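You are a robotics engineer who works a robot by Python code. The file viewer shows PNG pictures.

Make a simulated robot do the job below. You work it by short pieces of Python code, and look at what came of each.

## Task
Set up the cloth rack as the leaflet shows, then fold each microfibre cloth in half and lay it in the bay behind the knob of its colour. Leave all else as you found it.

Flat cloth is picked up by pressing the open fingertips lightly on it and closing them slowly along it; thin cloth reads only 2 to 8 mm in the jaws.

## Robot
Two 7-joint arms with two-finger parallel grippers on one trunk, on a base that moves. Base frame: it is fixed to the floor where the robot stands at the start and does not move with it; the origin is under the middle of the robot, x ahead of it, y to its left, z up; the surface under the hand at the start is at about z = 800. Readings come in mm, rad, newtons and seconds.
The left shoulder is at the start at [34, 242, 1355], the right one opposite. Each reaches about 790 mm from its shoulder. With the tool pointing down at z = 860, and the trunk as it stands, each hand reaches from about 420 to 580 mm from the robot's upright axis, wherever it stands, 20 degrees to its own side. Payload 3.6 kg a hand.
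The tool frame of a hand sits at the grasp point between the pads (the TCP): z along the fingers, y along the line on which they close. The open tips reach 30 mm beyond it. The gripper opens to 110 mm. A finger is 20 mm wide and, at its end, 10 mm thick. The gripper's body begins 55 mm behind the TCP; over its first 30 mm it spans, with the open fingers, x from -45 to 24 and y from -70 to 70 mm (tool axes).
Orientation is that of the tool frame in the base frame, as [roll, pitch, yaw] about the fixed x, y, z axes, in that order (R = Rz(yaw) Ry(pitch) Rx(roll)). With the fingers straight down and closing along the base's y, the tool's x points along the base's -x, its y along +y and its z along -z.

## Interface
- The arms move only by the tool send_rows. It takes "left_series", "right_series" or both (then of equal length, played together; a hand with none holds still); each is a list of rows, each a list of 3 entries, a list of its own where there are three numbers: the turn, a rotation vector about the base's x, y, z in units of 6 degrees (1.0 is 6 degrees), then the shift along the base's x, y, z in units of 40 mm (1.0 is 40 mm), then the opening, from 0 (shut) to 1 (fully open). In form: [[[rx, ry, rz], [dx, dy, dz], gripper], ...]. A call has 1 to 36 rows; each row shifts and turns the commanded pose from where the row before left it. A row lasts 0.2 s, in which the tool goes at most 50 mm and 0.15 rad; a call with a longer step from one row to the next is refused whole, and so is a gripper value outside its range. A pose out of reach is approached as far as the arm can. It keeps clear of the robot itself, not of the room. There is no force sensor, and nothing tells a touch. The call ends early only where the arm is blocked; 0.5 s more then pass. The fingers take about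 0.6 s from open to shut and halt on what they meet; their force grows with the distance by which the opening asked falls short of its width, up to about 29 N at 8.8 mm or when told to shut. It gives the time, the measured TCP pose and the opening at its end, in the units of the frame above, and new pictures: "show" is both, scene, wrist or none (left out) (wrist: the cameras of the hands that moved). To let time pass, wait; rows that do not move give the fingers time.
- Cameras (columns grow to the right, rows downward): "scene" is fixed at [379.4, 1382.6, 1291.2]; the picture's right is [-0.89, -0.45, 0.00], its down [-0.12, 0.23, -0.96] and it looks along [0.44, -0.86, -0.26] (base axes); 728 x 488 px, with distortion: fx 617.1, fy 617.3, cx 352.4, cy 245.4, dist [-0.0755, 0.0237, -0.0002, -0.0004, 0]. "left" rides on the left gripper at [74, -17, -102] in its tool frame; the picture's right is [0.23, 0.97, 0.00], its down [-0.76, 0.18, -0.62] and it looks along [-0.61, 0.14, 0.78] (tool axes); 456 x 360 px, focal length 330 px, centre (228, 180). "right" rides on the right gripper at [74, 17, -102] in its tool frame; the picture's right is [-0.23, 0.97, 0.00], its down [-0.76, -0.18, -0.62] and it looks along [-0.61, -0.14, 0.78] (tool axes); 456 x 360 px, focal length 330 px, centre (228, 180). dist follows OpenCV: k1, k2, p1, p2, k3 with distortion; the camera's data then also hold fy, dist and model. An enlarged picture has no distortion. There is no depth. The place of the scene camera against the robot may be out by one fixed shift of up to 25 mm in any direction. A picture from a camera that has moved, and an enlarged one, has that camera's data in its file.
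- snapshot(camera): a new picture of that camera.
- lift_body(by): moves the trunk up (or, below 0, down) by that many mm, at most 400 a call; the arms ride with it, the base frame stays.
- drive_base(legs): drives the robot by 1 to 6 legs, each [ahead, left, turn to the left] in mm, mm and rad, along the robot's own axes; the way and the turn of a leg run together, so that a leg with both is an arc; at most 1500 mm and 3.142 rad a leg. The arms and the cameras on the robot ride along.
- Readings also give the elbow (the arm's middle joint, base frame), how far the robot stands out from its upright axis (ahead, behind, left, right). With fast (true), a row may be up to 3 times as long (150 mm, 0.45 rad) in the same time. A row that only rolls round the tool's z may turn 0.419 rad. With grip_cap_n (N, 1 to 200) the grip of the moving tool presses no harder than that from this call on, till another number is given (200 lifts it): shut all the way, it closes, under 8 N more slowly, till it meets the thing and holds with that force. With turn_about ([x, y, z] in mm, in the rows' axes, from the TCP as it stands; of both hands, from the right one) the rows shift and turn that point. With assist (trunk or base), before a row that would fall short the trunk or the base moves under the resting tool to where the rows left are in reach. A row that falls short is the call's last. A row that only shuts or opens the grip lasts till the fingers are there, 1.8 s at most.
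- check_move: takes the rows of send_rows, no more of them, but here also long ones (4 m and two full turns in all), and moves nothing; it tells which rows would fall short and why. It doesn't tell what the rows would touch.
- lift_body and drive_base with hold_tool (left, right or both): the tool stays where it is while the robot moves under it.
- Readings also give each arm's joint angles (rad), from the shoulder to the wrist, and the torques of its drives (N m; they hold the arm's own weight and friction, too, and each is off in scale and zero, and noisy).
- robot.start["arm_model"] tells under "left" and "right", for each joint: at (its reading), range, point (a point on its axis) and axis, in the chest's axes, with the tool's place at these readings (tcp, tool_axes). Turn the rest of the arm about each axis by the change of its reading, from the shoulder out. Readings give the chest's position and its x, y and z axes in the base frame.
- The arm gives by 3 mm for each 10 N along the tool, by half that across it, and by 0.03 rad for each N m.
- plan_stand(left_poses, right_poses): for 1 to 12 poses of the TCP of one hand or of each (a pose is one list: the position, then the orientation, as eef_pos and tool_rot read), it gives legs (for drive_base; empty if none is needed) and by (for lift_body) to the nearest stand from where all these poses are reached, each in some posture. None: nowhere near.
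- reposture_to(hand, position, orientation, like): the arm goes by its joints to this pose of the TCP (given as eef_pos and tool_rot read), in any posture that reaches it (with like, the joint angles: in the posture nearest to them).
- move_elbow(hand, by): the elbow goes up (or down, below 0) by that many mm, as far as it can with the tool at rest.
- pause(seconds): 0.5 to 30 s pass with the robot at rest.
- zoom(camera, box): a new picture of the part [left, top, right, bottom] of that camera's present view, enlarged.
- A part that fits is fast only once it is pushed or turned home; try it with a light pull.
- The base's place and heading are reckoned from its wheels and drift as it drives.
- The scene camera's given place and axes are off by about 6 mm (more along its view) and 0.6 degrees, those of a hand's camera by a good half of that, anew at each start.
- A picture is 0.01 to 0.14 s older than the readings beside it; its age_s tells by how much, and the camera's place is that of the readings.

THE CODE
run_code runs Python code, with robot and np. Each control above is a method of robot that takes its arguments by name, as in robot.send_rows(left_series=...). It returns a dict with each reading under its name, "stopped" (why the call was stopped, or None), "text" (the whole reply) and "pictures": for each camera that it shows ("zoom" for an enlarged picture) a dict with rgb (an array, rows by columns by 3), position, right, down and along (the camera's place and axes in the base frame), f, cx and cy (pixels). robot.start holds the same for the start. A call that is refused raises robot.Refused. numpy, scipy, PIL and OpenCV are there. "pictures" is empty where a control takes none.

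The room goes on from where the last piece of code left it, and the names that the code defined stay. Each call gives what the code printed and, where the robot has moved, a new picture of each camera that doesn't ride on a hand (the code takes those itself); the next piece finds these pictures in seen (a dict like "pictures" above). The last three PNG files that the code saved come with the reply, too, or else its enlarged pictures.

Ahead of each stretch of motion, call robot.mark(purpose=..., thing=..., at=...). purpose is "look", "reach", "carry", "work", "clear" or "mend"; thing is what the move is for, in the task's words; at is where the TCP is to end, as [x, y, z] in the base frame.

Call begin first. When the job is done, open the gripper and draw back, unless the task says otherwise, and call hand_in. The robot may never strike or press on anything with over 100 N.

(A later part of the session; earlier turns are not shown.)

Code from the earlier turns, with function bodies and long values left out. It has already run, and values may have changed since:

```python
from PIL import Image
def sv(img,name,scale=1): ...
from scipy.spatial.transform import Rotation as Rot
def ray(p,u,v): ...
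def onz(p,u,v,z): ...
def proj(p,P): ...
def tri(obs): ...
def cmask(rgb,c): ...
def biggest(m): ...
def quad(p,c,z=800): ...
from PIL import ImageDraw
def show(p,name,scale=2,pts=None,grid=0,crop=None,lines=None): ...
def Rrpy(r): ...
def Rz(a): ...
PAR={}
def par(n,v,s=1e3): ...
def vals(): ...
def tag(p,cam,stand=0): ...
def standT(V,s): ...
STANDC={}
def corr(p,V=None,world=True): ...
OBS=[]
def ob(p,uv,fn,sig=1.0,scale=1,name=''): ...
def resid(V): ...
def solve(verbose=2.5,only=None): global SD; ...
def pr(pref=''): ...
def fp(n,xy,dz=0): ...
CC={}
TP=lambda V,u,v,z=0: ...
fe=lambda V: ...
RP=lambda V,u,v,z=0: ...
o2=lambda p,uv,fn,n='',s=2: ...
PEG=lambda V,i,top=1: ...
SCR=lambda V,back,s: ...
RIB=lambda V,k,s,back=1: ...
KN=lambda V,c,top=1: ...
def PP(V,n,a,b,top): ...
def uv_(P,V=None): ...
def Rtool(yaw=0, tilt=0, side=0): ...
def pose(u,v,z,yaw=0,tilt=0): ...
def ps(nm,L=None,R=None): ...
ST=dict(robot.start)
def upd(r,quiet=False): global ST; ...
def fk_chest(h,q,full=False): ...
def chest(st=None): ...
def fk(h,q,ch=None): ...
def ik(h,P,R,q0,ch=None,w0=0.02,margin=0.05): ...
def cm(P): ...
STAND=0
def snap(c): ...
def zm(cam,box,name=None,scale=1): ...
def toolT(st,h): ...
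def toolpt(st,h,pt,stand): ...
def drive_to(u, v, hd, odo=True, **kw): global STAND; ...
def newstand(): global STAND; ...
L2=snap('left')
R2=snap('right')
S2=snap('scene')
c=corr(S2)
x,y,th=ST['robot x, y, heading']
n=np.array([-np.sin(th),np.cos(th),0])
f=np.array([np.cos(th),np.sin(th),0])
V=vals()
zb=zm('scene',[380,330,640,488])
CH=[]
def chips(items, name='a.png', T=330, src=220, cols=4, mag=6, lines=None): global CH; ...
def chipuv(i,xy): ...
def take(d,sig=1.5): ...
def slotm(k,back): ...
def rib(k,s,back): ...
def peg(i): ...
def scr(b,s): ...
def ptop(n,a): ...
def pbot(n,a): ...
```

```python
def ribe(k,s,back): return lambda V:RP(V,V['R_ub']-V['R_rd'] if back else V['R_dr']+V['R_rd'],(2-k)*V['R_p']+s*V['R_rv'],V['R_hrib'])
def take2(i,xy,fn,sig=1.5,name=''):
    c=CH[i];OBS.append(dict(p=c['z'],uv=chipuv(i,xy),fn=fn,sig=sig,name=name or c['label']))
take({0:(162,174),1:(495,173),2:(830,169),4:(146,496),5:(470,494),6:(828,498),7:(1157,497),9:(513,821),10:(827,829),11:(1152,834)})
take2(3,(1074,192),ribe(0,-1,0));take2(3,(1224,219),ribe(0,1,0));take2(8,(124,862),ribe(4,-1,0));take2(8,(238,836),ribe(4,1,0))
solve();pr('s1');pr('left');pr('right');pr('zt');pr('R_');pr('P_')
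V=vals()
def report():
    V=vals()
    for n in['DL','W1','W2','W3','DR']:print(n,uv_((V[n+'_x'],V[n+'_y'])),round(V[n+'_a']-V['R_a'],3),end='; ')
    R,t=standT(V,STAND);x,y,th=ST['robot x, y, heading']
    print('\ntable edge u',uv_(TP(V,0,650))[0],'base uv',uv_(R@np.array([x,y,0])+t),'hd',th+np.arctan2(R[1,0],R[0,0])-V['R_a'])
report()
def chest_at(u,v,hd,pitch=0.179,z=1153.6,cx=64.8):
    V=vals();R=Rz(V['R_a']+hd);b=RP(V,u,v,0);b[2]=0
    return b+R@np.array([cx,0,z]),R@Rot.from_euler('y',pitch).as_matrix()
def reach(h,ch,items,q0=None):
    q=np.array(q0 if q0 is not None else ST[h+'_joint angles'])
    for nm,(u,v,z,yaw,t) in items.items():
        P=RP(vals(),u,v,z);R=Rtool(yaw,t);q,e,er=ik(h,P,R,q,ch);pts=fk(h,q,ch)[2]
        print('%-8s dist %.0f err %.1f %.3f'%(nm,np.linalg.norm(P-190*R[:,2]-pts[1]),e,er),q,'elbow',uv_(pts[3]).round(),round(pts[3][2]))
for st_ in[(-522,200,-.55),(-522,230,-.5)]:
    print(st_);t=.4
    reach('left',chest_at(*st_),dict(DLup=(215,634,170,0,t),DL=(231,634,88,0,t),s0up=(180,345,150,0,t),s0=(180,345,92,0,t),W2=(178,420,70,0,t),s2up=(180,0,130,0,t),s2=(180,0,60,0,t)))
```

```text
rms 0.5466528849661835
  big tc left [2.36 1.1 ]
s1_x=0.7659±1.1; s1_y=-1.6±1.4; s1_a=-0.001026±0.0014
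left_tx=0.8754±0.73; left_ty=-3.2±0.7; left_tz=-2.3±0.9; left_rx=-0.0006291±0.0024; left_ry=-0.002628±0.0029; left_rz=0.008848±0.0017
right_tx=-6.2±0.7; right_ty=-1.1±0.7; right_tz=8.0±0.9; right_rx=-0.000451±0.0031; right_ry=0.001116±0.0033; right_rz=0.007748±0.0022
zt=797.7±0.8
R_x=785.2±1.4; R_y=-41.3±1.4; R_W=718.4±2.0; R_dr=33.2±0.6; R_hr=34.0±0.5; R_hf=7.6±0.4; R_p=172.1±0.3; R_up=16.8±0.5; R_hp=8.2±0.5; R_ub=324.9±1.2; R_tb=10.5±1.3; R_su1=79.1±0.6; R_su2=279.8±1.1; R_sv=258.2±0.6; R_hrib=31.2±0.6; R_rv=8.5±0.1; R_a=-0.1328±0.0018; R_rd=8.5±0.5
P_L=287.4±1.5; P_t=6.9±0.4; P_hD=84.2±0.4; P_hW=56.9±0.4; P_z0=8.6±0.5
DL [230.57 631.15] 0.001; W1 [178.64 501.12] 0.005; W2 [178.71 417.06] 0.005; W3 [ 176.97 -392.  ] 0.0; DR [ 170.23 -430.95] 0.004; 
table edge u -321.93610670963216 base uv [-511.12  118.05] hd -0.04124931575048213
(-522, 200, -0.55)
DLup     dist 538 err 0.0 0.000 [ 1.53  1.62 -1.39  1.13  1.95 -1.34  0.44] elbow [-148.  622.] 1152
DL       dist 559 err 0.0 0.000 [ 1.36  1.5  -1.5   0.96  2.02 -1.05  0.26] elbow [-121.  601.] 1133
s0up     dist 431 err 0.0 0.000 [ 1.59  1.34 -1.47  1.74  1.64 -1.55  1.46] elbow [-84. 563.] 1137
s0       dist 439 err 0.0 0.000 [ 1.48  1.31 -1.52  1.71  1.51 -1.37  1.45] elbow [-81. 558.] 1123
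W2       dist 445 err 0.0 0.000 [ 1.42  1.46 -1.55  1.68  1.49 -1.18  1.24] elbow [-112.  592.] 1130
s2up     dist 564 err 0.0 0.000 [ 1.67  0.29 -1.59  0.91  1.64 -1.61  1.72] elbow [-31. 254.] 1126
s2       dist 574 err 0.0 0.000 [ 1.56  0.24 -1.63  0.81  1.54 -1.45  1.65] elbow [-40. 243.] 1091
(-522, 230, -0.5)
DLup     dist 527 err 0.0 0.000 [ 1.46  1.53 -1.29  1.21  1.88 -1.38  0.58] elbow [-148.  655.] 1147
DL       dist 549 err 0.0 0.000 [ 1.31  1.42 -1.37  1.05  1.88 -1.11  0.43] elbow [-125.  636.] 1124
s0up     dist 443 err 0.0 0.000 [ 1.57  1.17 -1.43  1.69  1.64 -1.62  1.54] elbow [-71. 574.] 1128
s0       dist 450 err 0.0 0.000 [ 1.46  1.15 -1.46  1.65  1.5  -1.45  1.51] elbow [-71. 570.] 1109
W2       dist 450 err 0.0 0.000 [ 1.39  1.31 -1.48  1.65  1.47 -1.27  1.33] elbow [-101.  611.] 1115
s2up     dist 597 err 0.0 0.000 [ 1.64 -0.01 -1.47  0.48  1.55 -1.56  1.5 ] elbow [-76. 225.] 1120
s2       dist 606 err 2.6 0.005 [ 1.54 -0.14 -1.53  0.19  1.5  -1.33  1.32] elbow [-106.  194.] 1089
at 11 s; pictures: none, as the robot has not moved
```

```python
from scipy.spatial.transform import Slerp
from scipy.interpolate import PchipInterpolator
def W2O(P,R=None):
    Rs,t=standT(vals(),STAND)
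    return Rs.T@(np.array(P,float)-t) if R is None else (Rs.T@(np.array(P,float)-t),Rs.T@R)
def rp(u,v,z,yaw=0,tilt=0,side=0): return W2O(RP(vals(),u,v,z),Rtool(yaw,tilt,side))
def where(h):
    V=vals();Rs,t=standT(V,STAND);T,R=toolT(ST,h);T=Rs@T+t;R=Rz(-V['R_a'])@Rs@R@np.diag([-1.,1,-1])
    e=Rot.from_matrix(R).as_euler('ZYX')
    return np.r_[uv_(T),T[2]-V['zt']],np.array([e[0],-e[1],e[2]])
GRIP={'left':1.0,'right':1.0}
def mkpath(h,wps,speed=38,wspeed=0.11,ease=True,n=None,start=None):
    # wps: list of (P,R,grip) ; returns sampled poses
    T,R=start or toolT(ST,h)
    Ps=[T]+[np.array(w[0],float) for w in wps];Rs=[R]
    for w in wps: Rs.append(w[1] if w[1] is not None else Rs[-1])
    Gs=[GRIP[h]]
    for w in wps: Gs.append(w[2] if len(w)>2 and w[2] is not None else Gs[-1])
    c=[0]
    for i in range(1,len(Ps)):
        sp=wps[i-1][3] if len(wps[i-1])>3 else speed
        c.append(c[-1]+max(np.linalg.norm(Ps[i]-Ps[i-1])/sp,Rot.from_matrix(Rs[i]@Rs[i-1].T).magnitude()/wspeed,0.05))
    c=np.array(c);fP=PchipInterpolator(c,np.array(Ps)) if len(c)>2 else (lambda s:Ps[0]+np.outer(s/c[-1],Ps[1]-Ps[0]))
    sl=Slerp(c,Rot.from_matrix(np.array(Rs)))
    N=n or int(np.ceil(c[-1]))+(2 if ease and c[-1]>1.5 else 0)
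    while True:
        w=np.ones(N)
        if ease and N>=4: w[0]=.4;w[1]=.8;w[-1]=.3;w[-2]=.7
        elif ease and N==3: w[0]=.7;w[-1]=.6
        s=np.minimum(np.r_[0,np.cumsum(w)]/w.sum()*c[-1],c[-1])
        P=fP(s);RR=sl(s);G=np.interp(s,c,Gs)
        dP=np.diff(P,axis=0);dR=(RR[1:]*RR[:-1].inv()).as_rotvec()
        if n or (np.linalg.norm(dP,axis=1).max()<49 and np.linalg.norm(dR,axis=1).max()<.147):break
        N+=1
    return [[[float(x) for x in dR[i]/np.radians(6)],[float(x) for x in dP[i]/40],float(np.clip(G[i+1],0,1))] for i in range(N)]
def wh(h):
    p,e=where(h);print('%s uvz %.1f %.1f %.1f  yaw %.4f tilt %.4f side %.4f gap %.1f'%(h,*p,*e,ST[h+'_finger_gap']),'q',np.array(ST[h+'_joint angles']))
def send(L=None,R=None,check=True,**kw):
    s={}
    if L:s['left_series']=L
    if R:s['right_series']=R
    if check:
        t=robot.check_move(**s,**({'turn_about':kw['turn_about']} if 'turn_about' in kw else {}))['text']
        if 'every row is in reach' not in t: print('CHECK:',t);raise RuntimeError('not in reach')
    r=upd(robot.send_rows(**s,**kw),True)
    if L:GRIP['left']=L[-1][2]
    if R:GRIP['right']=R[-1][2]
    ex=[l for l in r['text'].split('\n') if any(k in l for k in('reach','block','short','stop','back'))]
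    print('t=%.1f rows %d'%(r['clock'],len(L or R)),r['stopped'] or '',ex or '','chest z',ST['chest position'][2])
    for h,x in(('left',L),('right',R)):
        if x:wh(h)
    return r
def go(h,wps,kw={},**k): return send(**{'L' if h=='left' else 'R':mkpath(h,wps,**k)},**kw)
def go2(wl,wr,kw={},**k):
    n=max(len(mkpath('left',wl,**k)),len(mkpath('right',wr,**k)))
    return send(mkpath('left',wl,n=n,**k),mkpath('right',wr,n=n,**k),**kw)
def rel(h,d,n=1,g=None,rot=(0,0,0),**kw):
    # shift in rack axes
    Rs,_=standT(vals(),STAND);M=Rs.T@Rz(PAR['R_a'][0]);d=M@np.array(d,float);rv=M@np.array(rot,float)
    rows=[[[float(x) for x in rv/n/np.radians(6)],[float(x) for x in d/n/40],GRIP[h] if g is None else g]]*n
    return send(**{'L' if h=='left' else 'R':rows},**kw)
def grip(h,g,**kw): return rel(h,[0,0,0],1,g,check=False,**kw)
def mark(p,t,uvz): robot.mark(purpose=p,thing=t,at=[round(float(x),1) for x in rp(*uvz)[0]])
mark('reach','left dark end panel',(231,631,80))
r=drive_to(-522,225,-0.5);report();wh('left');wh('right')
L3=snap('left');V=vals();show(corr(L3),'a.png',2.5,pts=[f(V) for f in(peg(0),peg(1),scr(0,1),scr(1,1),slotm(0,0),slotm(0,1),slotm(1,0),slotm(1,1))])
S3=snap('scene');c=corr(S3)
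zb=zm('scene',[520,220,728,400]);show(corr(zb),'b.png',1.5,lines=[[TP(V,0,600),TP(V,0,1200)]])
```

```text
goal [296.67 252.45] -0.6317506842495179 leg [-39.42 101.03] -0.45875068424951787
t 12.3 stopped None
left [864.6, 242.5, 1059.0] [-3.142, -0.003, 2.527] gap 109.6 q [1.674, 1.04, -1.15, 1.857, 2.611, -2.487, 1.792] elbow [798.8, 507.4, 1147.9]
right [341.6, -331.8, 1081.7] [3.14, -0.001, 2.529] gap 110.1 q [1.26, 1.497, -0.644, 1.984, 2.806, -2.625, 1.585] elbow [86.1, -274.7, 1153.0]
base [293.1, 252.5, -0.614] chest [348.5, 215.6, 1154.3] [0.8043, -0.5667, -0.1786] out [525.0, 325.0, 571.0, 617.0] [-268.0, 495.0]
[]
DL [230.57 631.15] 0.001; W1 [178.64 501.12] 0.005; W2 [178.71 417.06] 0.005; W3 [ 176.97 -392.  ] 0.0; DR [ 170.23 -430.95] 0.004; 
table edge u -321.93610670963216 base uv [-525.54  224.58] hd -0.48224931575048213
left uvz 42.3 289.7 261.3  yaw -0.4828 tilt -0.0030 side 0.0004 gap 109.6 q [ 1.67  1.04 -1.15  1.86  2.61 -2.49  1.79]
right uvz -400.7 -348.3 284.0  yaw -0.4808 tilt -0.0010 side 0.0016 gap 110.1 q [ 1.26  1.5  -0.64  1.98  2.81 -2.62  1.58]
at 12 s; pictures: scene, a.png, b.png
```

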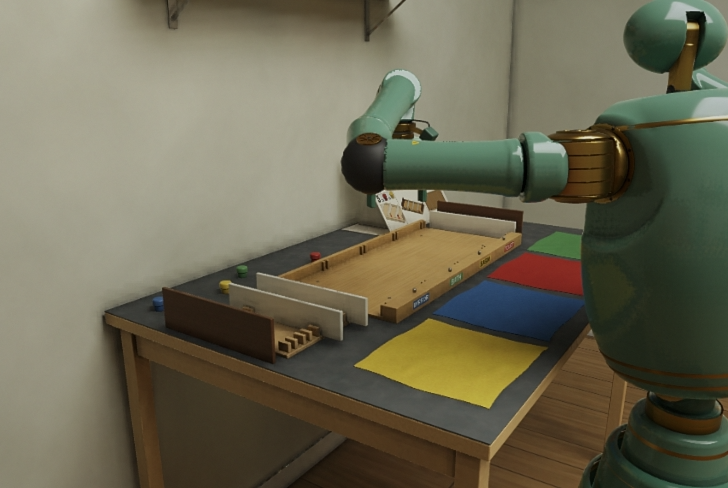

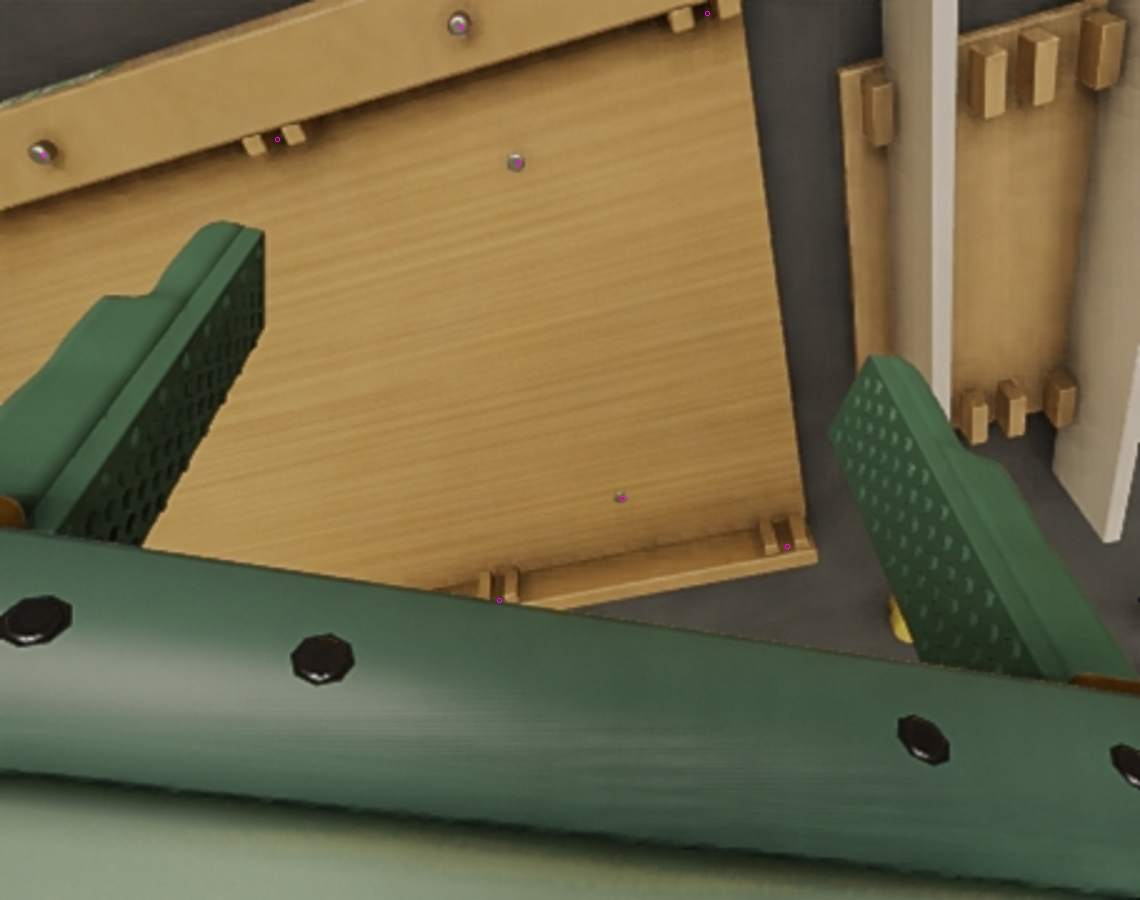

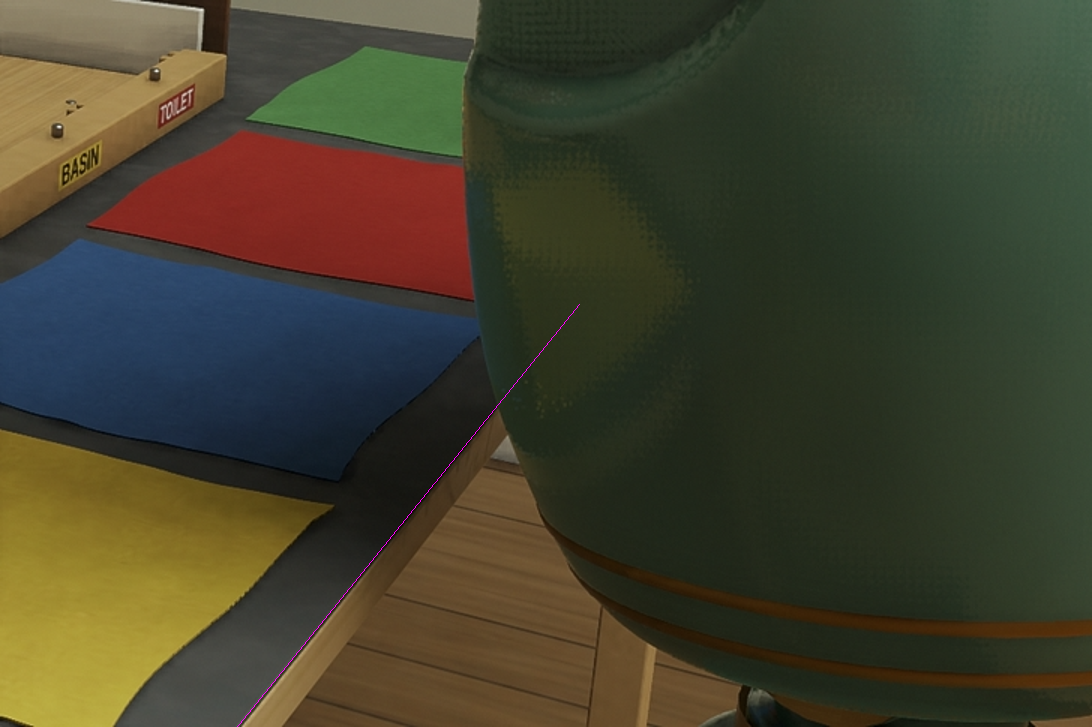

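```python
chips([('left','peg0',peg(0)),('left','peg1',peg(1)),('left','scrFL',scr(0,1)),('left','scrBL',scr(1,1)),('left','slot0f',slotm(0,0)),('left','slot0b',slotm(0,1)),('left','slot1f',slotm(1,0)),('left','slot1b',slotm(1,1)),('left','W1b',ptop('W1',1)),('left','W1bb',pbot('W1',1))])
S3=snap('scene');c=corr(S3);V=vals()
# support of the belly toward the table, from its outline
x,y,th=ST['robot x, y, heading']
for uv in[(584,260),(587,300),(592,325),(598,348)]:
    o,d=ray(c,*uv);n=np.array([-d[1],d[0]]);n/=np.linalg.norm(n);s=-((o[:2]-[x,y])@d[:2])/(d[:2]@d[:2])
    print(uv,(o[:2]-[x,y])@n,np.degrees(np.arctan2(n[1],n[0])-th),(o+s*d)[2])
```

```text
(584, 260) 199.54222585938027 40.69813666659162 966.201101243831
(587, 300) 187.3760567751787 40.07397911415298 891.352174403423
(592, 325) 174.05872925817593 39.39206536994818 843.7549467336728
(598, 348) 159.08298542956618 38.626731285461986 799.4781178292819
at 12 s; pictures: a.png
```

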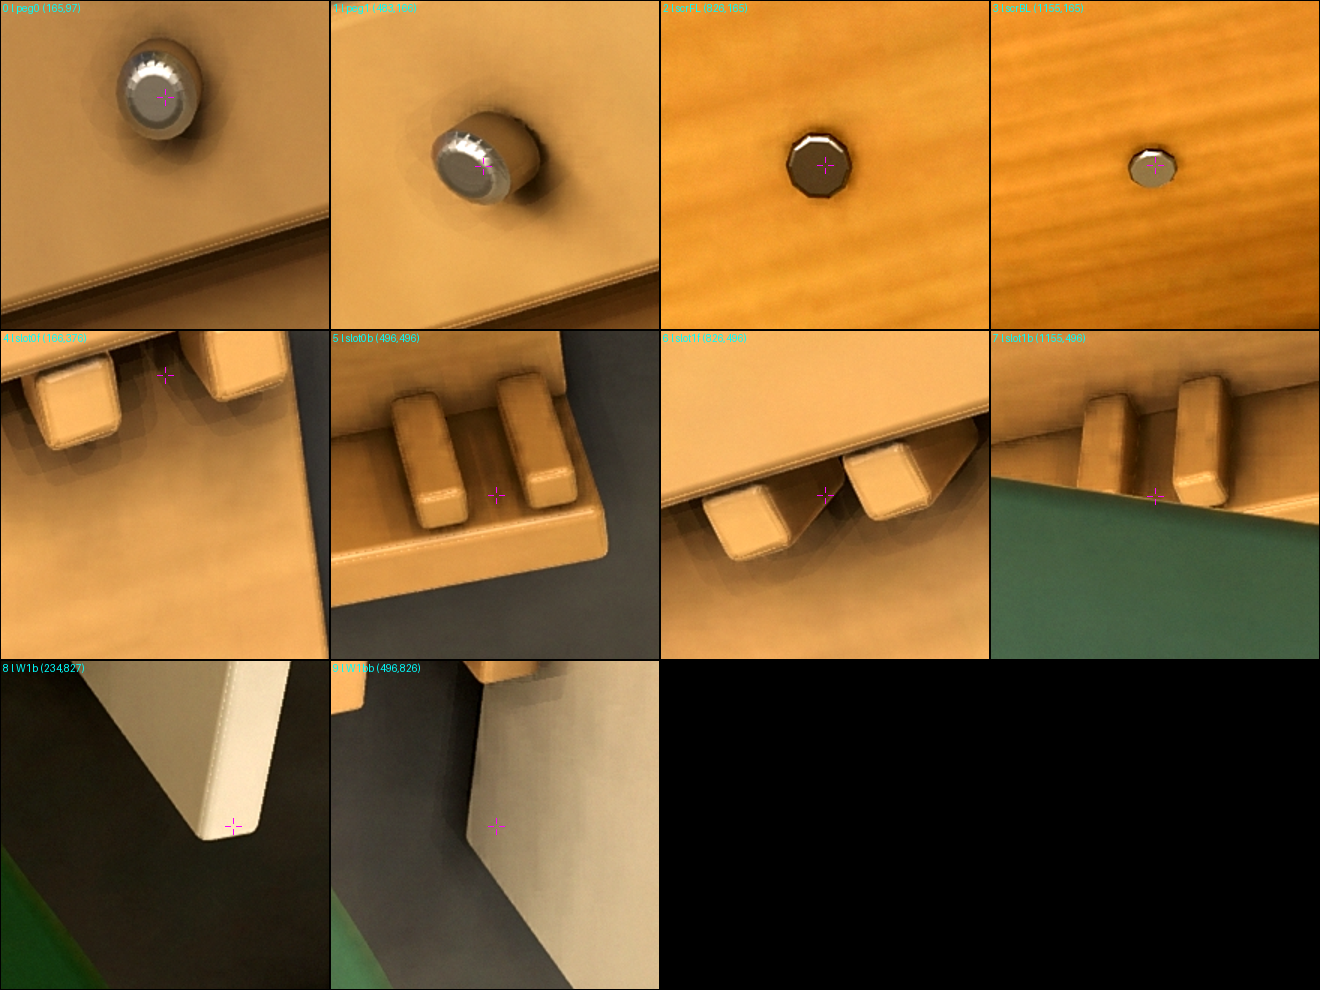

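```python
take({0:(155,98),1:(468,168),2:(819,167),3:(1153,169),8:(230,836)})
take2(4,(81,403),rib(0,-1,0));take2(4,(88,440),ribe(0,-1,0));take2(4,(253,393),ribe(0,1,0))
take2(5,(443,508),rib(0,-1,1));take2(5,(441,490),ribe(0,-1,1));take2(5,(552,487),rib(0,1,1));take2(5,(549,469),ribe(0,1,1))
take2(6,(748,522),rib(1,-1,0));take2(6,(764,552),ribe(1,-1,0));take2(6,(889,480),rib(1,1,0));take2(6,(904,511),ribe(1,1,0))
take2(7,(1196,474),ribe(1,1,1));take2(9,(467,839),lambda V:PP(V,'W1',1,-1,0),3)
take2(5,(608,556),lambda V:RP(V,V['R_ub']+V['R_tb'],V['R_W']/2,V['R_hr']),3)
solve();pr('s2');pr('left');pr('zt');pr('R_');pr('P_');report()
V=vals();u,v=uv_((V['DL_x'],V['DL_y']))
TILT=0.35
rows=mkpath('left',[(*rp(130,520,230,-0.15,0.25),0.6),(*rp(u-25,v,175,0,TILT),0.42)])
print(len(rows),robot.check_move(left_series=rows)['text'])
```

```text
rms 0.5761480842037014
  big tc left [2.97 1.13]
s2_x=0.8471±1.1; s2_y=-0.5679±1.6; s2_a=-0.001463±0.0019
left_tx=1.3±0.5; left_ty=-3.7±0.6; left_tz=-1.4±0.7; left_rx=-0.002353±0.0018; left_ry=-0.004647±0.0017; left_rz=0.008754±0.0014
zt=798.1±0.7
R_x=785.1±1.2; R_y=-41.5±1.3; R_W=718.2±1.5; R_dr=33.9±0.5; R_hr=34.2±0.4; R_hf=7.8±0.4; R_p=172.2±0.3; R_up=16.7±0.5; R_hp=8.3±0.4; R_ub=324.1±1.0; R_tb=11.1±0.9; R_su1=79.1±0.5; R_su2=279.6±0.9; R_sv=258.2±0.5; R_hrib=31.5±0.4; R_rv=8.5±0.1; R_a=-0.1329±0.0017; R_rd=7.7±0.3
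P_L=288.1±0.9; P_t=7.0±0.4; P_hD=84.2±0.4; P_hW=56.8±0.4; P_z0=8.7±0.5
DL [231.22 630.25] -0.001; W1 [179.07 500.37] 0.003; W2 [179.02 416.43] 0.002; W3 [ 177.32 -392.95] -0.005; DR [ 170.53 -431.91] -0.002; 
table edge u -321.7603602663309 base uv [-525.7   225.77] hd -0.482543171524648
13 every row is in reach
at 12 s; pictures: scene
```

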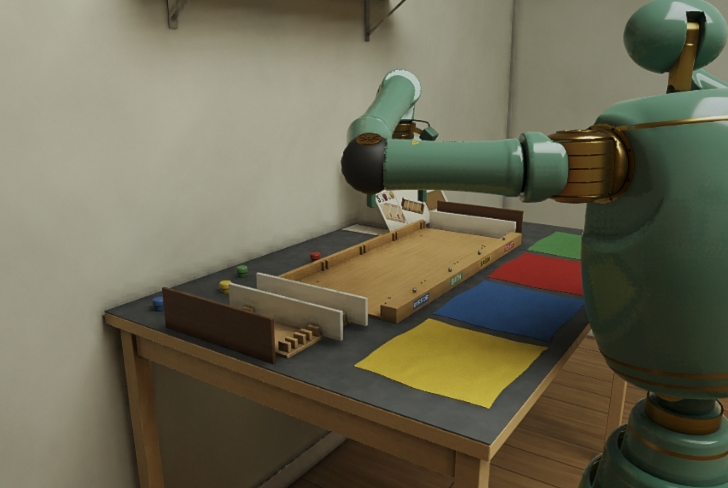

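```python
r=send(L=rows)
L4=snap('left');V=vals();show(corr(L4),'a.png',2.5,lines=[[PP(V,'DL',-0.5,0,1),PP(V,'DL',1,0,1)]],pts=[KN(V,c) for c in('blue','yellow','green','red')])
def kn(c):return lambda V:KN(V,c)
def pmid(n,a,top=1): return lambda V:PP(V,n,a,0,top)
chips([('left','DLb',ptop('DL',1)),('left','DLmid',pmid('DL',0.2)),('left','blue',kn('blue')),('left','yellow',kn('yellow')),('left','W1b',ptop('W1',1)),('left','W2b',ptop('W2',1)),
 ('scene','tipL+',toolpt(ST,'left',[0,ST['left_finger_gap']/2+10,30],STAND)),('scene','tipL-',toolpt(ST,'left',[0,-ST['left_finger_gap']/2,30],STAND))],'b.png')
```

```text
t=16.1 rows 13   chest z 1152.2
left uvz 204.4 633.0 175.6  yaw -0.0041 tilt 0.3500 side 0.0006 gap 46.0 q [ 1.29  1.5  -1.05  1.19  1.9  -1.51  0.61]
at 16 s; pictures: scene, a.png, b.png
```

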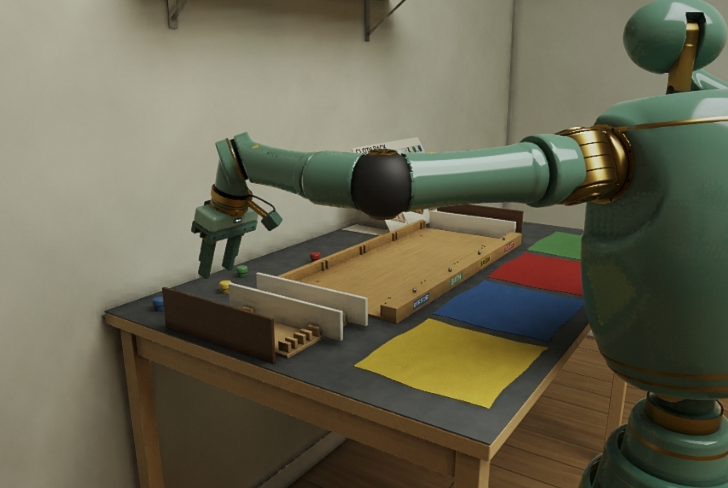

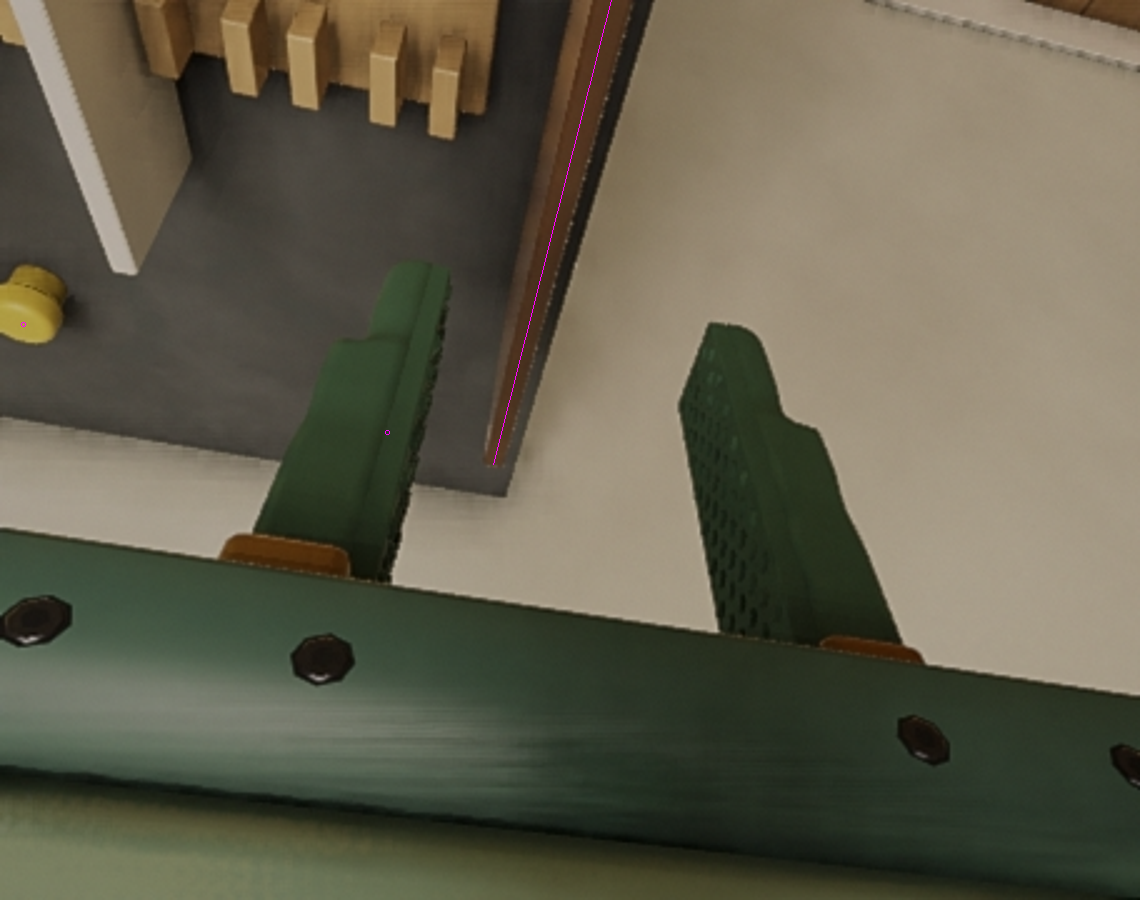

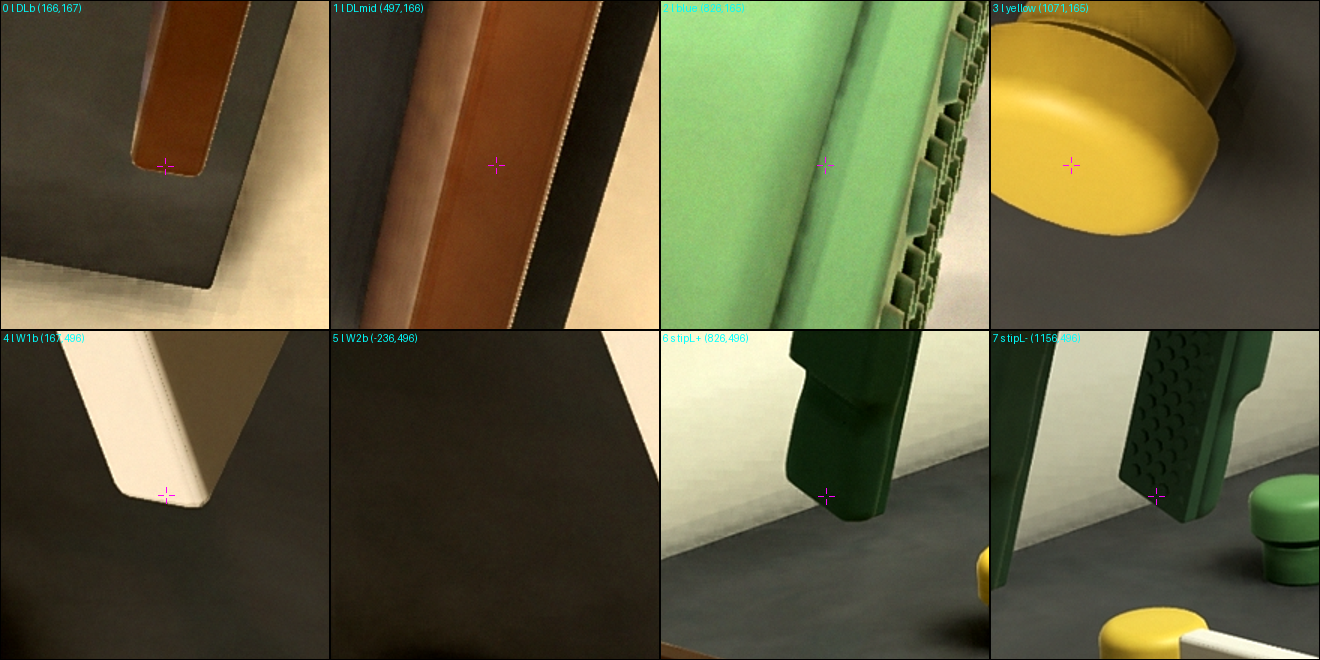

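```python
def pline(n,top=1): return lambda V:(PP(V,n,-1,0,top),PP(V,n,1,0,top))
take({0:(167,173),4:(163,502),6:(815,500,3),7:(1152,501,2)});take2(1,(502.5,166),pline('DL'))
solve();pr('s2');pr('left');report();print(ST['robot x, y, heading'])
V=vals();u,v=uv_((V['DL_x'],V['DL_y']));yw=V['DL_a']-V['R_a']
r=go('left',[(*rp(u-8,v,120,yw,TILT),0.36),(*rp(u,v,79,yw,TILT),0.3)],speed=28)
print(u,v,ST['robot x, y, heading'])
L5=snap('left');V=vals();show(corr(L5),'a.png',2.5,lines=[[PP(V,'DL',-0.3,s,1),PP(V,'DL',1,s,1)] for s in(-1,1)])
```

```text
rms 0.5895024063992594
  big tc left [3.04 1.2 ]
s2_x=0.8548±0.73; s2_y=-0.8249±1.5; s2_a=-0.001853±0.0016
left_tx=1.0±0.5; left_ty=-4.1±0.5; left_tz=-2.0±0.5; left_rx=-0.002974±0.0015; left_ry=-0.004815±0.0012; left_rz=0.009391±0.00093
DL [230.73 630.01] -0.001; W1 [179.   499.76] 0.003; W2 [178.94 415.86] 0.002; W3 [ 177.23 -392.57] -0.006; DR [ 170.34 -431.25] -0.002; 
table edge u -321.5594507511339 base uv [-525.11  224.95] hd -0.4799506466236433
[293.1, 252.3, -0.612]
t=18.1 rows 6   chest z 1152.2
left uvz 233.3 628.1 78.8  yaw 0.0015 tilt 0.3480 side 0.0036 gap 33.2 q [ 1.16  1.32 -1.09  0.95  1.82 -1.25  0.44]
230.73211944344703 630.0083482611836 [293.0, 252.3, -0.612]
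at 18 s; pictures: scene, a.png
```

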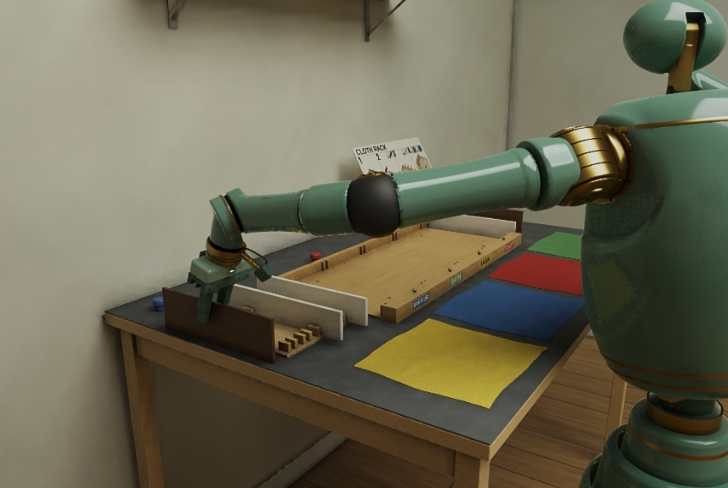

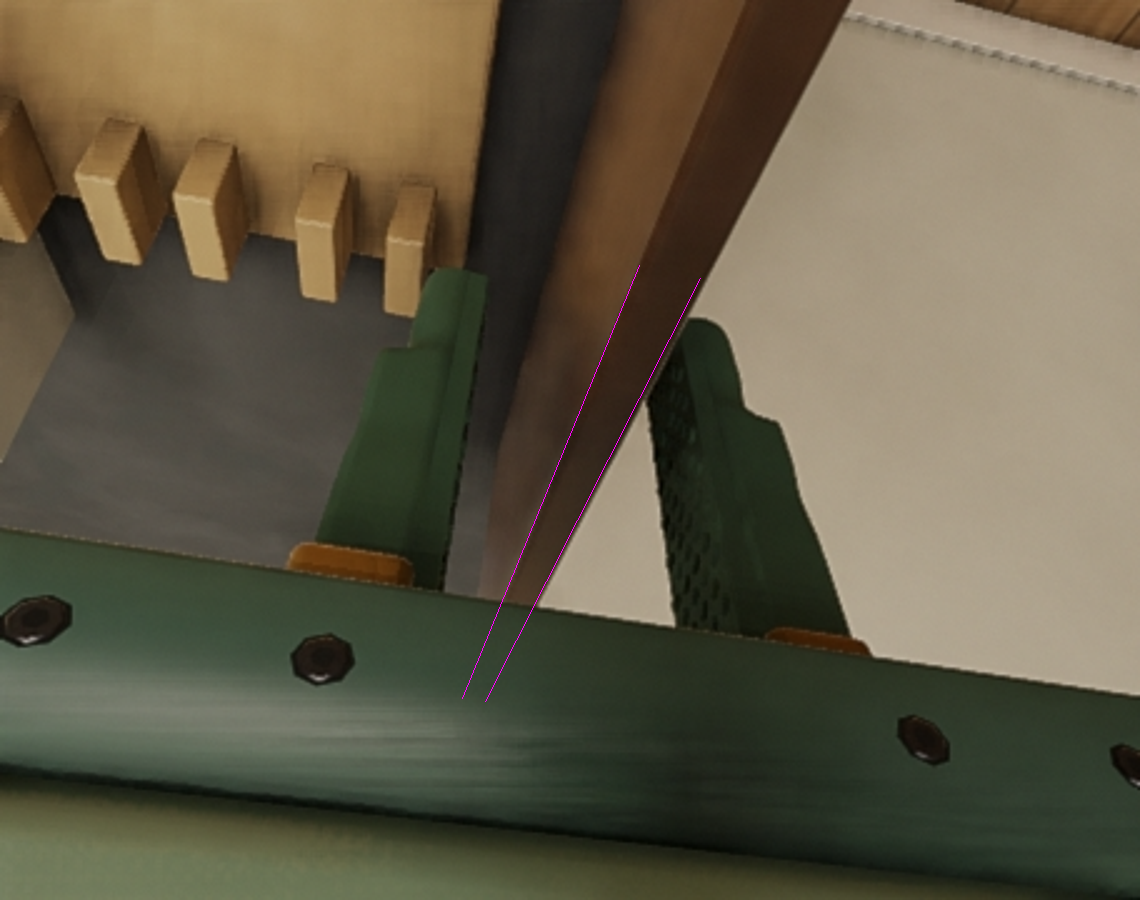

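```python
r=rel('left',[0,1.9,0],2,g=0.16)
p0=where('left')
r=grip('left',0.0)
L5=snap('left');V=vals()
def attach(h,n):
    # panel pose in the tool frame, from the model and the present tool pose
    V=vals();Rs,t=standT(V,STAND);T,R=toolT(ST,h);T=Rs@T+t;R=Rs@R
    c=(PP(V,n,0,0,0));return R.T@(c-T),R.T@Rz(V[n+'_a'])
HOLD=attach('left','DL');print(HOLD)
show(corr(L5),'a.png',2.5,lines=[[PP(V,'DL',-0.3,s,1),PP(V,'DL',1,s,1)] for s in(-1,1)])
chips([('scene','DLf',ptop('DL',-1)),('scene','DLfb',pbot('DL',-1)),('scene','DLb',ptop('DL',1)),('scene','DLbb',lambda V:PP(V,'DL',1,1,0))],'b.png')
```

```text
t=18.9 rows 2   chest z 1152.2
left uvz 232.3 631.1 79.2  yaw 0.0025 tilt 0.3520 side -0.0026 gap 17.8 q [ 1.15  1.32 -1.09  0.94  1.83 -1.24  0.43]
t=19.5 rows 1   chest z 1152.2
left uvz 231.6 630.8 78.9  yaw 0.0025 tilt 0.3520 side -0.0006 gap 7.7 q [ 1.15  1.33 -1.09  0.95  1.83 -1.24  0.43]
(array([28.06, -0.76, 73.77]), array([[-0.94, -0.  , -0.34],
       [-0.  ,  1.  , -0.  ],
       [ 0.34,  0.  , -0.94]]))
at 20 s; pictures: scene, a.png, b.png
```

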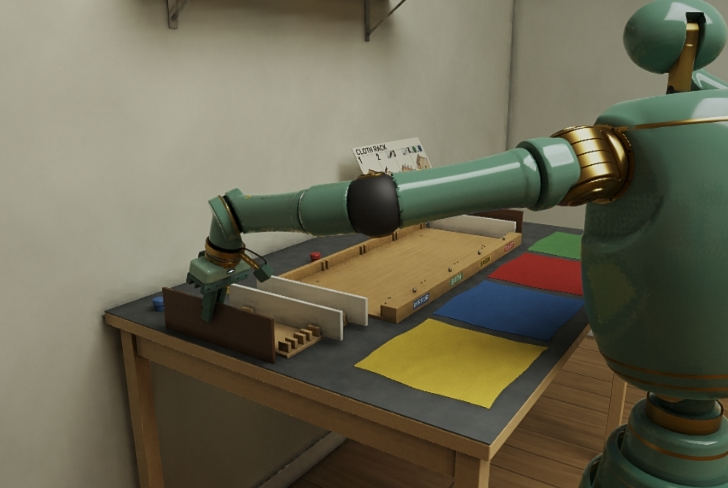

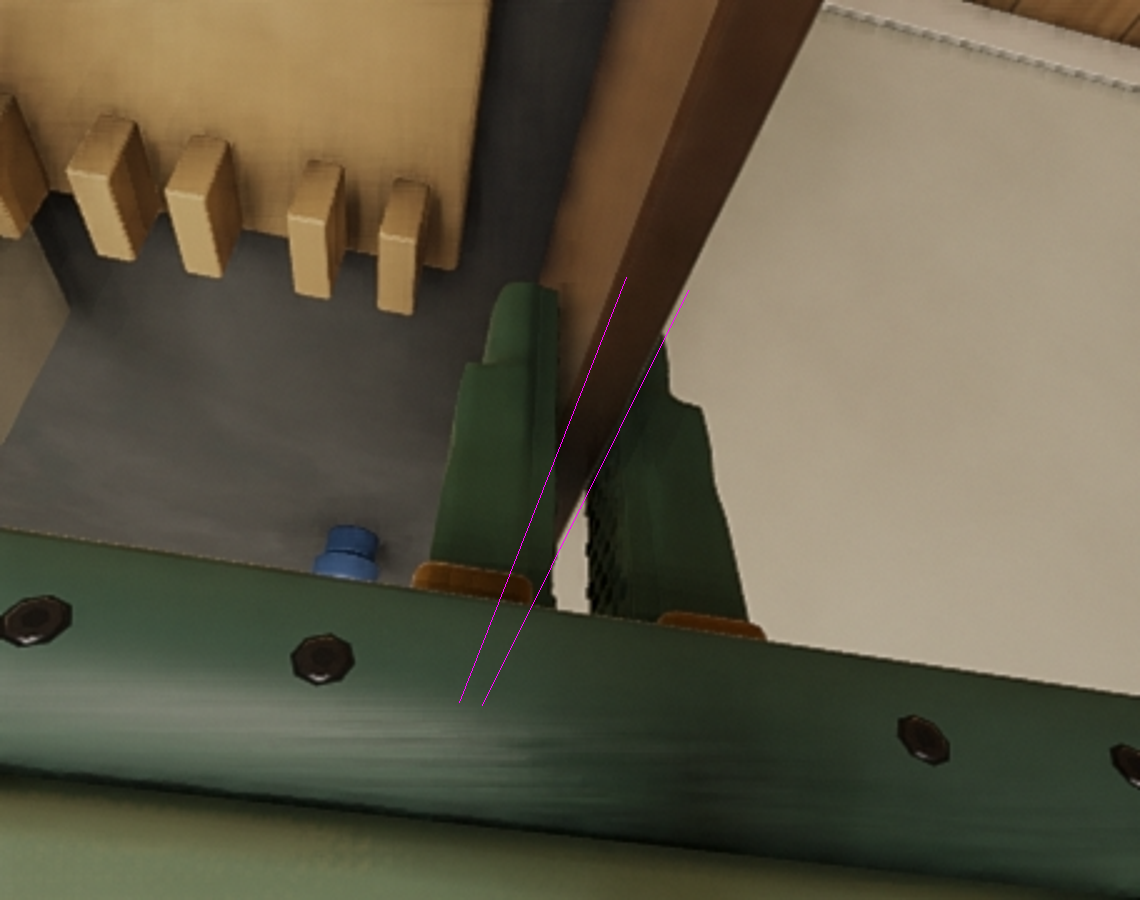

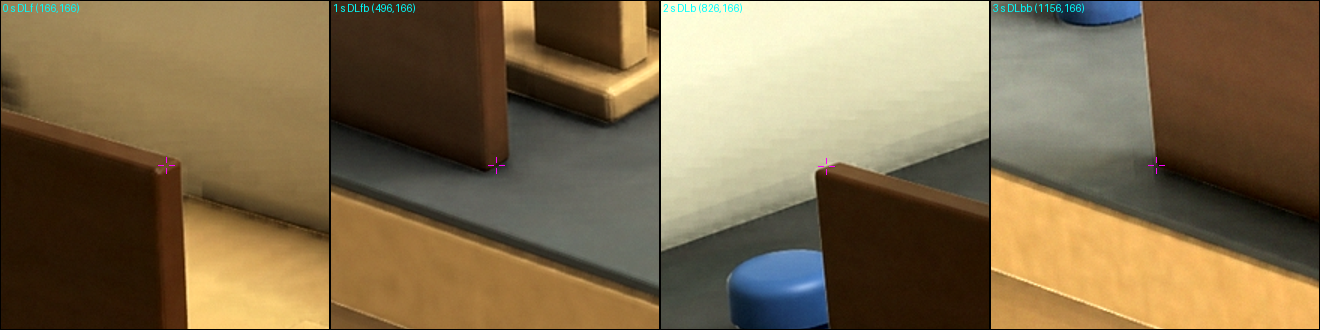

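```python
PAR['P_t'][0]=7.8
par('P_tW',6.2);par('R_rvE',8.6)
def PP(V,n,a,b,top):
    h=V['P_hD'] if n[0]=='D' else V['P_hW'];t=V['P_t'] if n[0]=='D' else V['P_tW']
    z0=V['P_z0'] if n in('W1','W2') else 0
    return np.array([V[n+'_x'],V[n+'_y'],V['zt']+z0+top*h])+Rz(V[n+'_a'])@np.array([a*V['P_L']/2,b*t/2,0])
rv=lambda V,k:V['R_rvE'] if k in(0,4) else V['R_rv']
RIB=lambda V,k,s,back=1:RP(V,V['R_ub']-V['R_rd']/2 if back else V['R_dr']+V['R_rd']/2,(2-k)*V['R_p']+s*rv(V,k),V['R_hrib'])
RIBE=lambda V,k,s,back:RP(V,V['R_ub']-V['R_rd'] if back else V['R_dr']+V['R_rd'],(2-k)*V['R_p']+s*rv(V,k),V['R_hrib'])
def ribe(k,s,back): return lambda V:RIBE(V,k,s,back)
for o in OBS:
    f=o['fn']
    if f.__qualname__.startswith('ribe.') and 'RIBE' not in f.__code__.co_names:
        d=dict(zip(f.__code__.co_freevars,[c.cell_contents for c in f.__closure__]));o['fn']=ribe(d['k'],d['s'],d['back'])
HN={}
def newhold(h,n):
    c,R=attach(h,n);k='H'+n;HN[h]=n
    par(k+'_x',c[0],1.5);par(k+'_z',c[2],1.0);par(k+'_y',0,.15)
    par(k+'_p',np.arctan2(R[0,2],R[2,2]),.004);par(k+'_r',0,.003);par(k+'_w',0,.002)
def held(h,n,st=None,stand=None):
    st=st or dict(ST);stand=STAND if stand is None else stand;T0,R0=toolT(st,h);k='H'+n
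    def F(V,a,b,top):
        hh=V['P_hD'] if n[0]=='D' else V['P_hW'];t=V['P_t'] if n[0]=='D' else V['P_tW']
        Rp=Rot.from_euler('y',V[k+'_p']).as_matrix()@Rot.from_rotvec([V[k+'_r'],0,V[k+'_w']]).as_matrix()
        p=np.array([V[k+'_x'],V[k+'_y'],V[k+'_z']])+Rot.from_euler('y',V[k+'_p']).as_matrix()@[0,0,hh*.8]+Rp@np.array([a*V['P_L']/2,b*t/2,(top-.8)*hh])
        Rs,tt=standT(V,stand);return Rs@(T0+R0@p)+tt
    return F
def hp(F,a,b,top): return lambda V:F(V,a,b,top)
def hl(F,b,top): return lambda V:(F(V,-.4,b,top),F(V,.6,b,top))
def pstate(h):
    V=vals();F=held(h,HN[h]);o=[]
    for a in(-1,1):
        P=F(V,a,0,0);o.append(np.r_[uv_(P),P[2]-V['zt']])
    print('panel bottom front',o[0],'back',o[1]);return o
newhold('left','DL');F=held('left','DL');pstate('left')
for uv,b in(((717,0),-1),((645,205),-1),((823,0),1),((700,252),1)):ob(L5,uv,hl(F,b,1),.7,2.5,'DLedge')
for i,xy,abt in((0,(169,165),(-1,0,1)),(1,(497,166),(-1,0,0)),(2,(828,167),(1,0,1)),(3,(1157,167),(1,1,0))):take2(i,xy,hp(F,*abt),2)
solve();pr('HDL');pr('P_');pr('R_rv');pr('left');pstate('left')
def tcp_for(h,k,zb):
    # tool pose (odometry frame) that puts the held panel over slot k with its bottom at zb
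    V=vals();F=held(h,HN[h]);Rs,t=standT(V,STAND);T,R=toolT(ST,h);T=Rs@T+t;R=Rs@R
    c=F(V,0,0,0);ex=F(V,1,0,0)-c;ez=F(V,0,0,1)-c;ex/=np.linalg.norm(ex);ez/=np.linalg.norm(ez)
    Rp=np.array([ex,np.cross(ez,ex),ez]).T;D=Rz(V['R_a'])@Rp.T
    G=RP(V,(V['R_dr']+V['R_ub'])/2,(2-k)*V['R_p'],zb)
    return W2O(G+D@(T-c),D@R)
T,R=toolT(ST,'left');G,GR=tcp_for('left',0,44);Gh,_=tcp_for('left',0,88)
robot.mark(purpose='carry',thing='left dark end panel',at=[float(x) for x in tcp_for('left',0,8)[0]])
d=Gh-T;d[2]=0
r=go('left',[(T+[0,0,45],R,0),(T+d*.12+[0,0,92],GR,0),(T+d*.88+[0,0,92],GR,0),(G+[0,0,15],GR,0),(G,GR,0)],speed=36)
pstate('left')
def slotchips(h,k):
    F=held(h,HN[h]);V=vals()
    ln=[[F(V,a,b,t) for b,t in((1,.5),(1,0),(-1,0),(-1,.5))] for a in(-1,1)]
    chips([(h,'slotb',slotm(k,1)),(h,'endb',hp(F,1,0,0)),(h,'endt',hp(F,1,0,1)),('scene','slotf',slotm(k,0)),('scene','slotb',slotm(k,1)),('scene','ft',hp(F,-1,0,1)),('scene','bt',hp(F,1,0,1))],'b.png');return F
F=slotchips('left',0)
L6=snap('left');V=vals();show(corr(L6),'a.png',2.5,pts=[f(V) for f in(scr(1,1),rib(0,1,1),rib(0,-1,1),rib(1,1,1),rib(1,-1,1))])
```

```text
panel bottom front [ 86.73 630.45  -0.  ] back [374.73 631.1   -0.  ]
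rms 0.6127321603607468
  big tc left [3.14 1.28]
HDL_x=28.3±0.6; HDL_z=73.8±0.6; HDL_y=-0.1471±0.17; HDL_p=-2.8±0.0; HDL_r=0.0008126±0.0029; HDL_w=6.646e-05±0.0017
P_L=287.7±0.5; P_t=7.4±0.2; P_hD=84.4±0.3; P_hW=56.9±0.3; P_z0=8.7±0.4; P_tW=7.2±0.5
R_rv=8.6±0.1; R_rvE=8.5±0.1
left_tx=2.2±0.3; left_ty=-3.6±0.5; left_tz=-2.3±0.5; left_rx=-0.001863±0.0014; left_ry=-0.00545±0.0011; left_rz=0.00868±0.00089
panel bottom front [ 86.7  629.7   -0.37] back [374.45 630.26  -0.24]
t=22.6 rows 13   chest z 1154.8
left uvz 181.8 344.2 122.4  yaw 0.0021 tilt 0.3520 side -0.0006 gap 7.7 q [ 1.36  1.1  -1.21  1.61  1.61 -1.67  1.49]
panel bottom front [ 36.81 343.78  43.33] back [324.56 344.34  43.46]
at 23 s; pictures: scene, b.png, a.png
```

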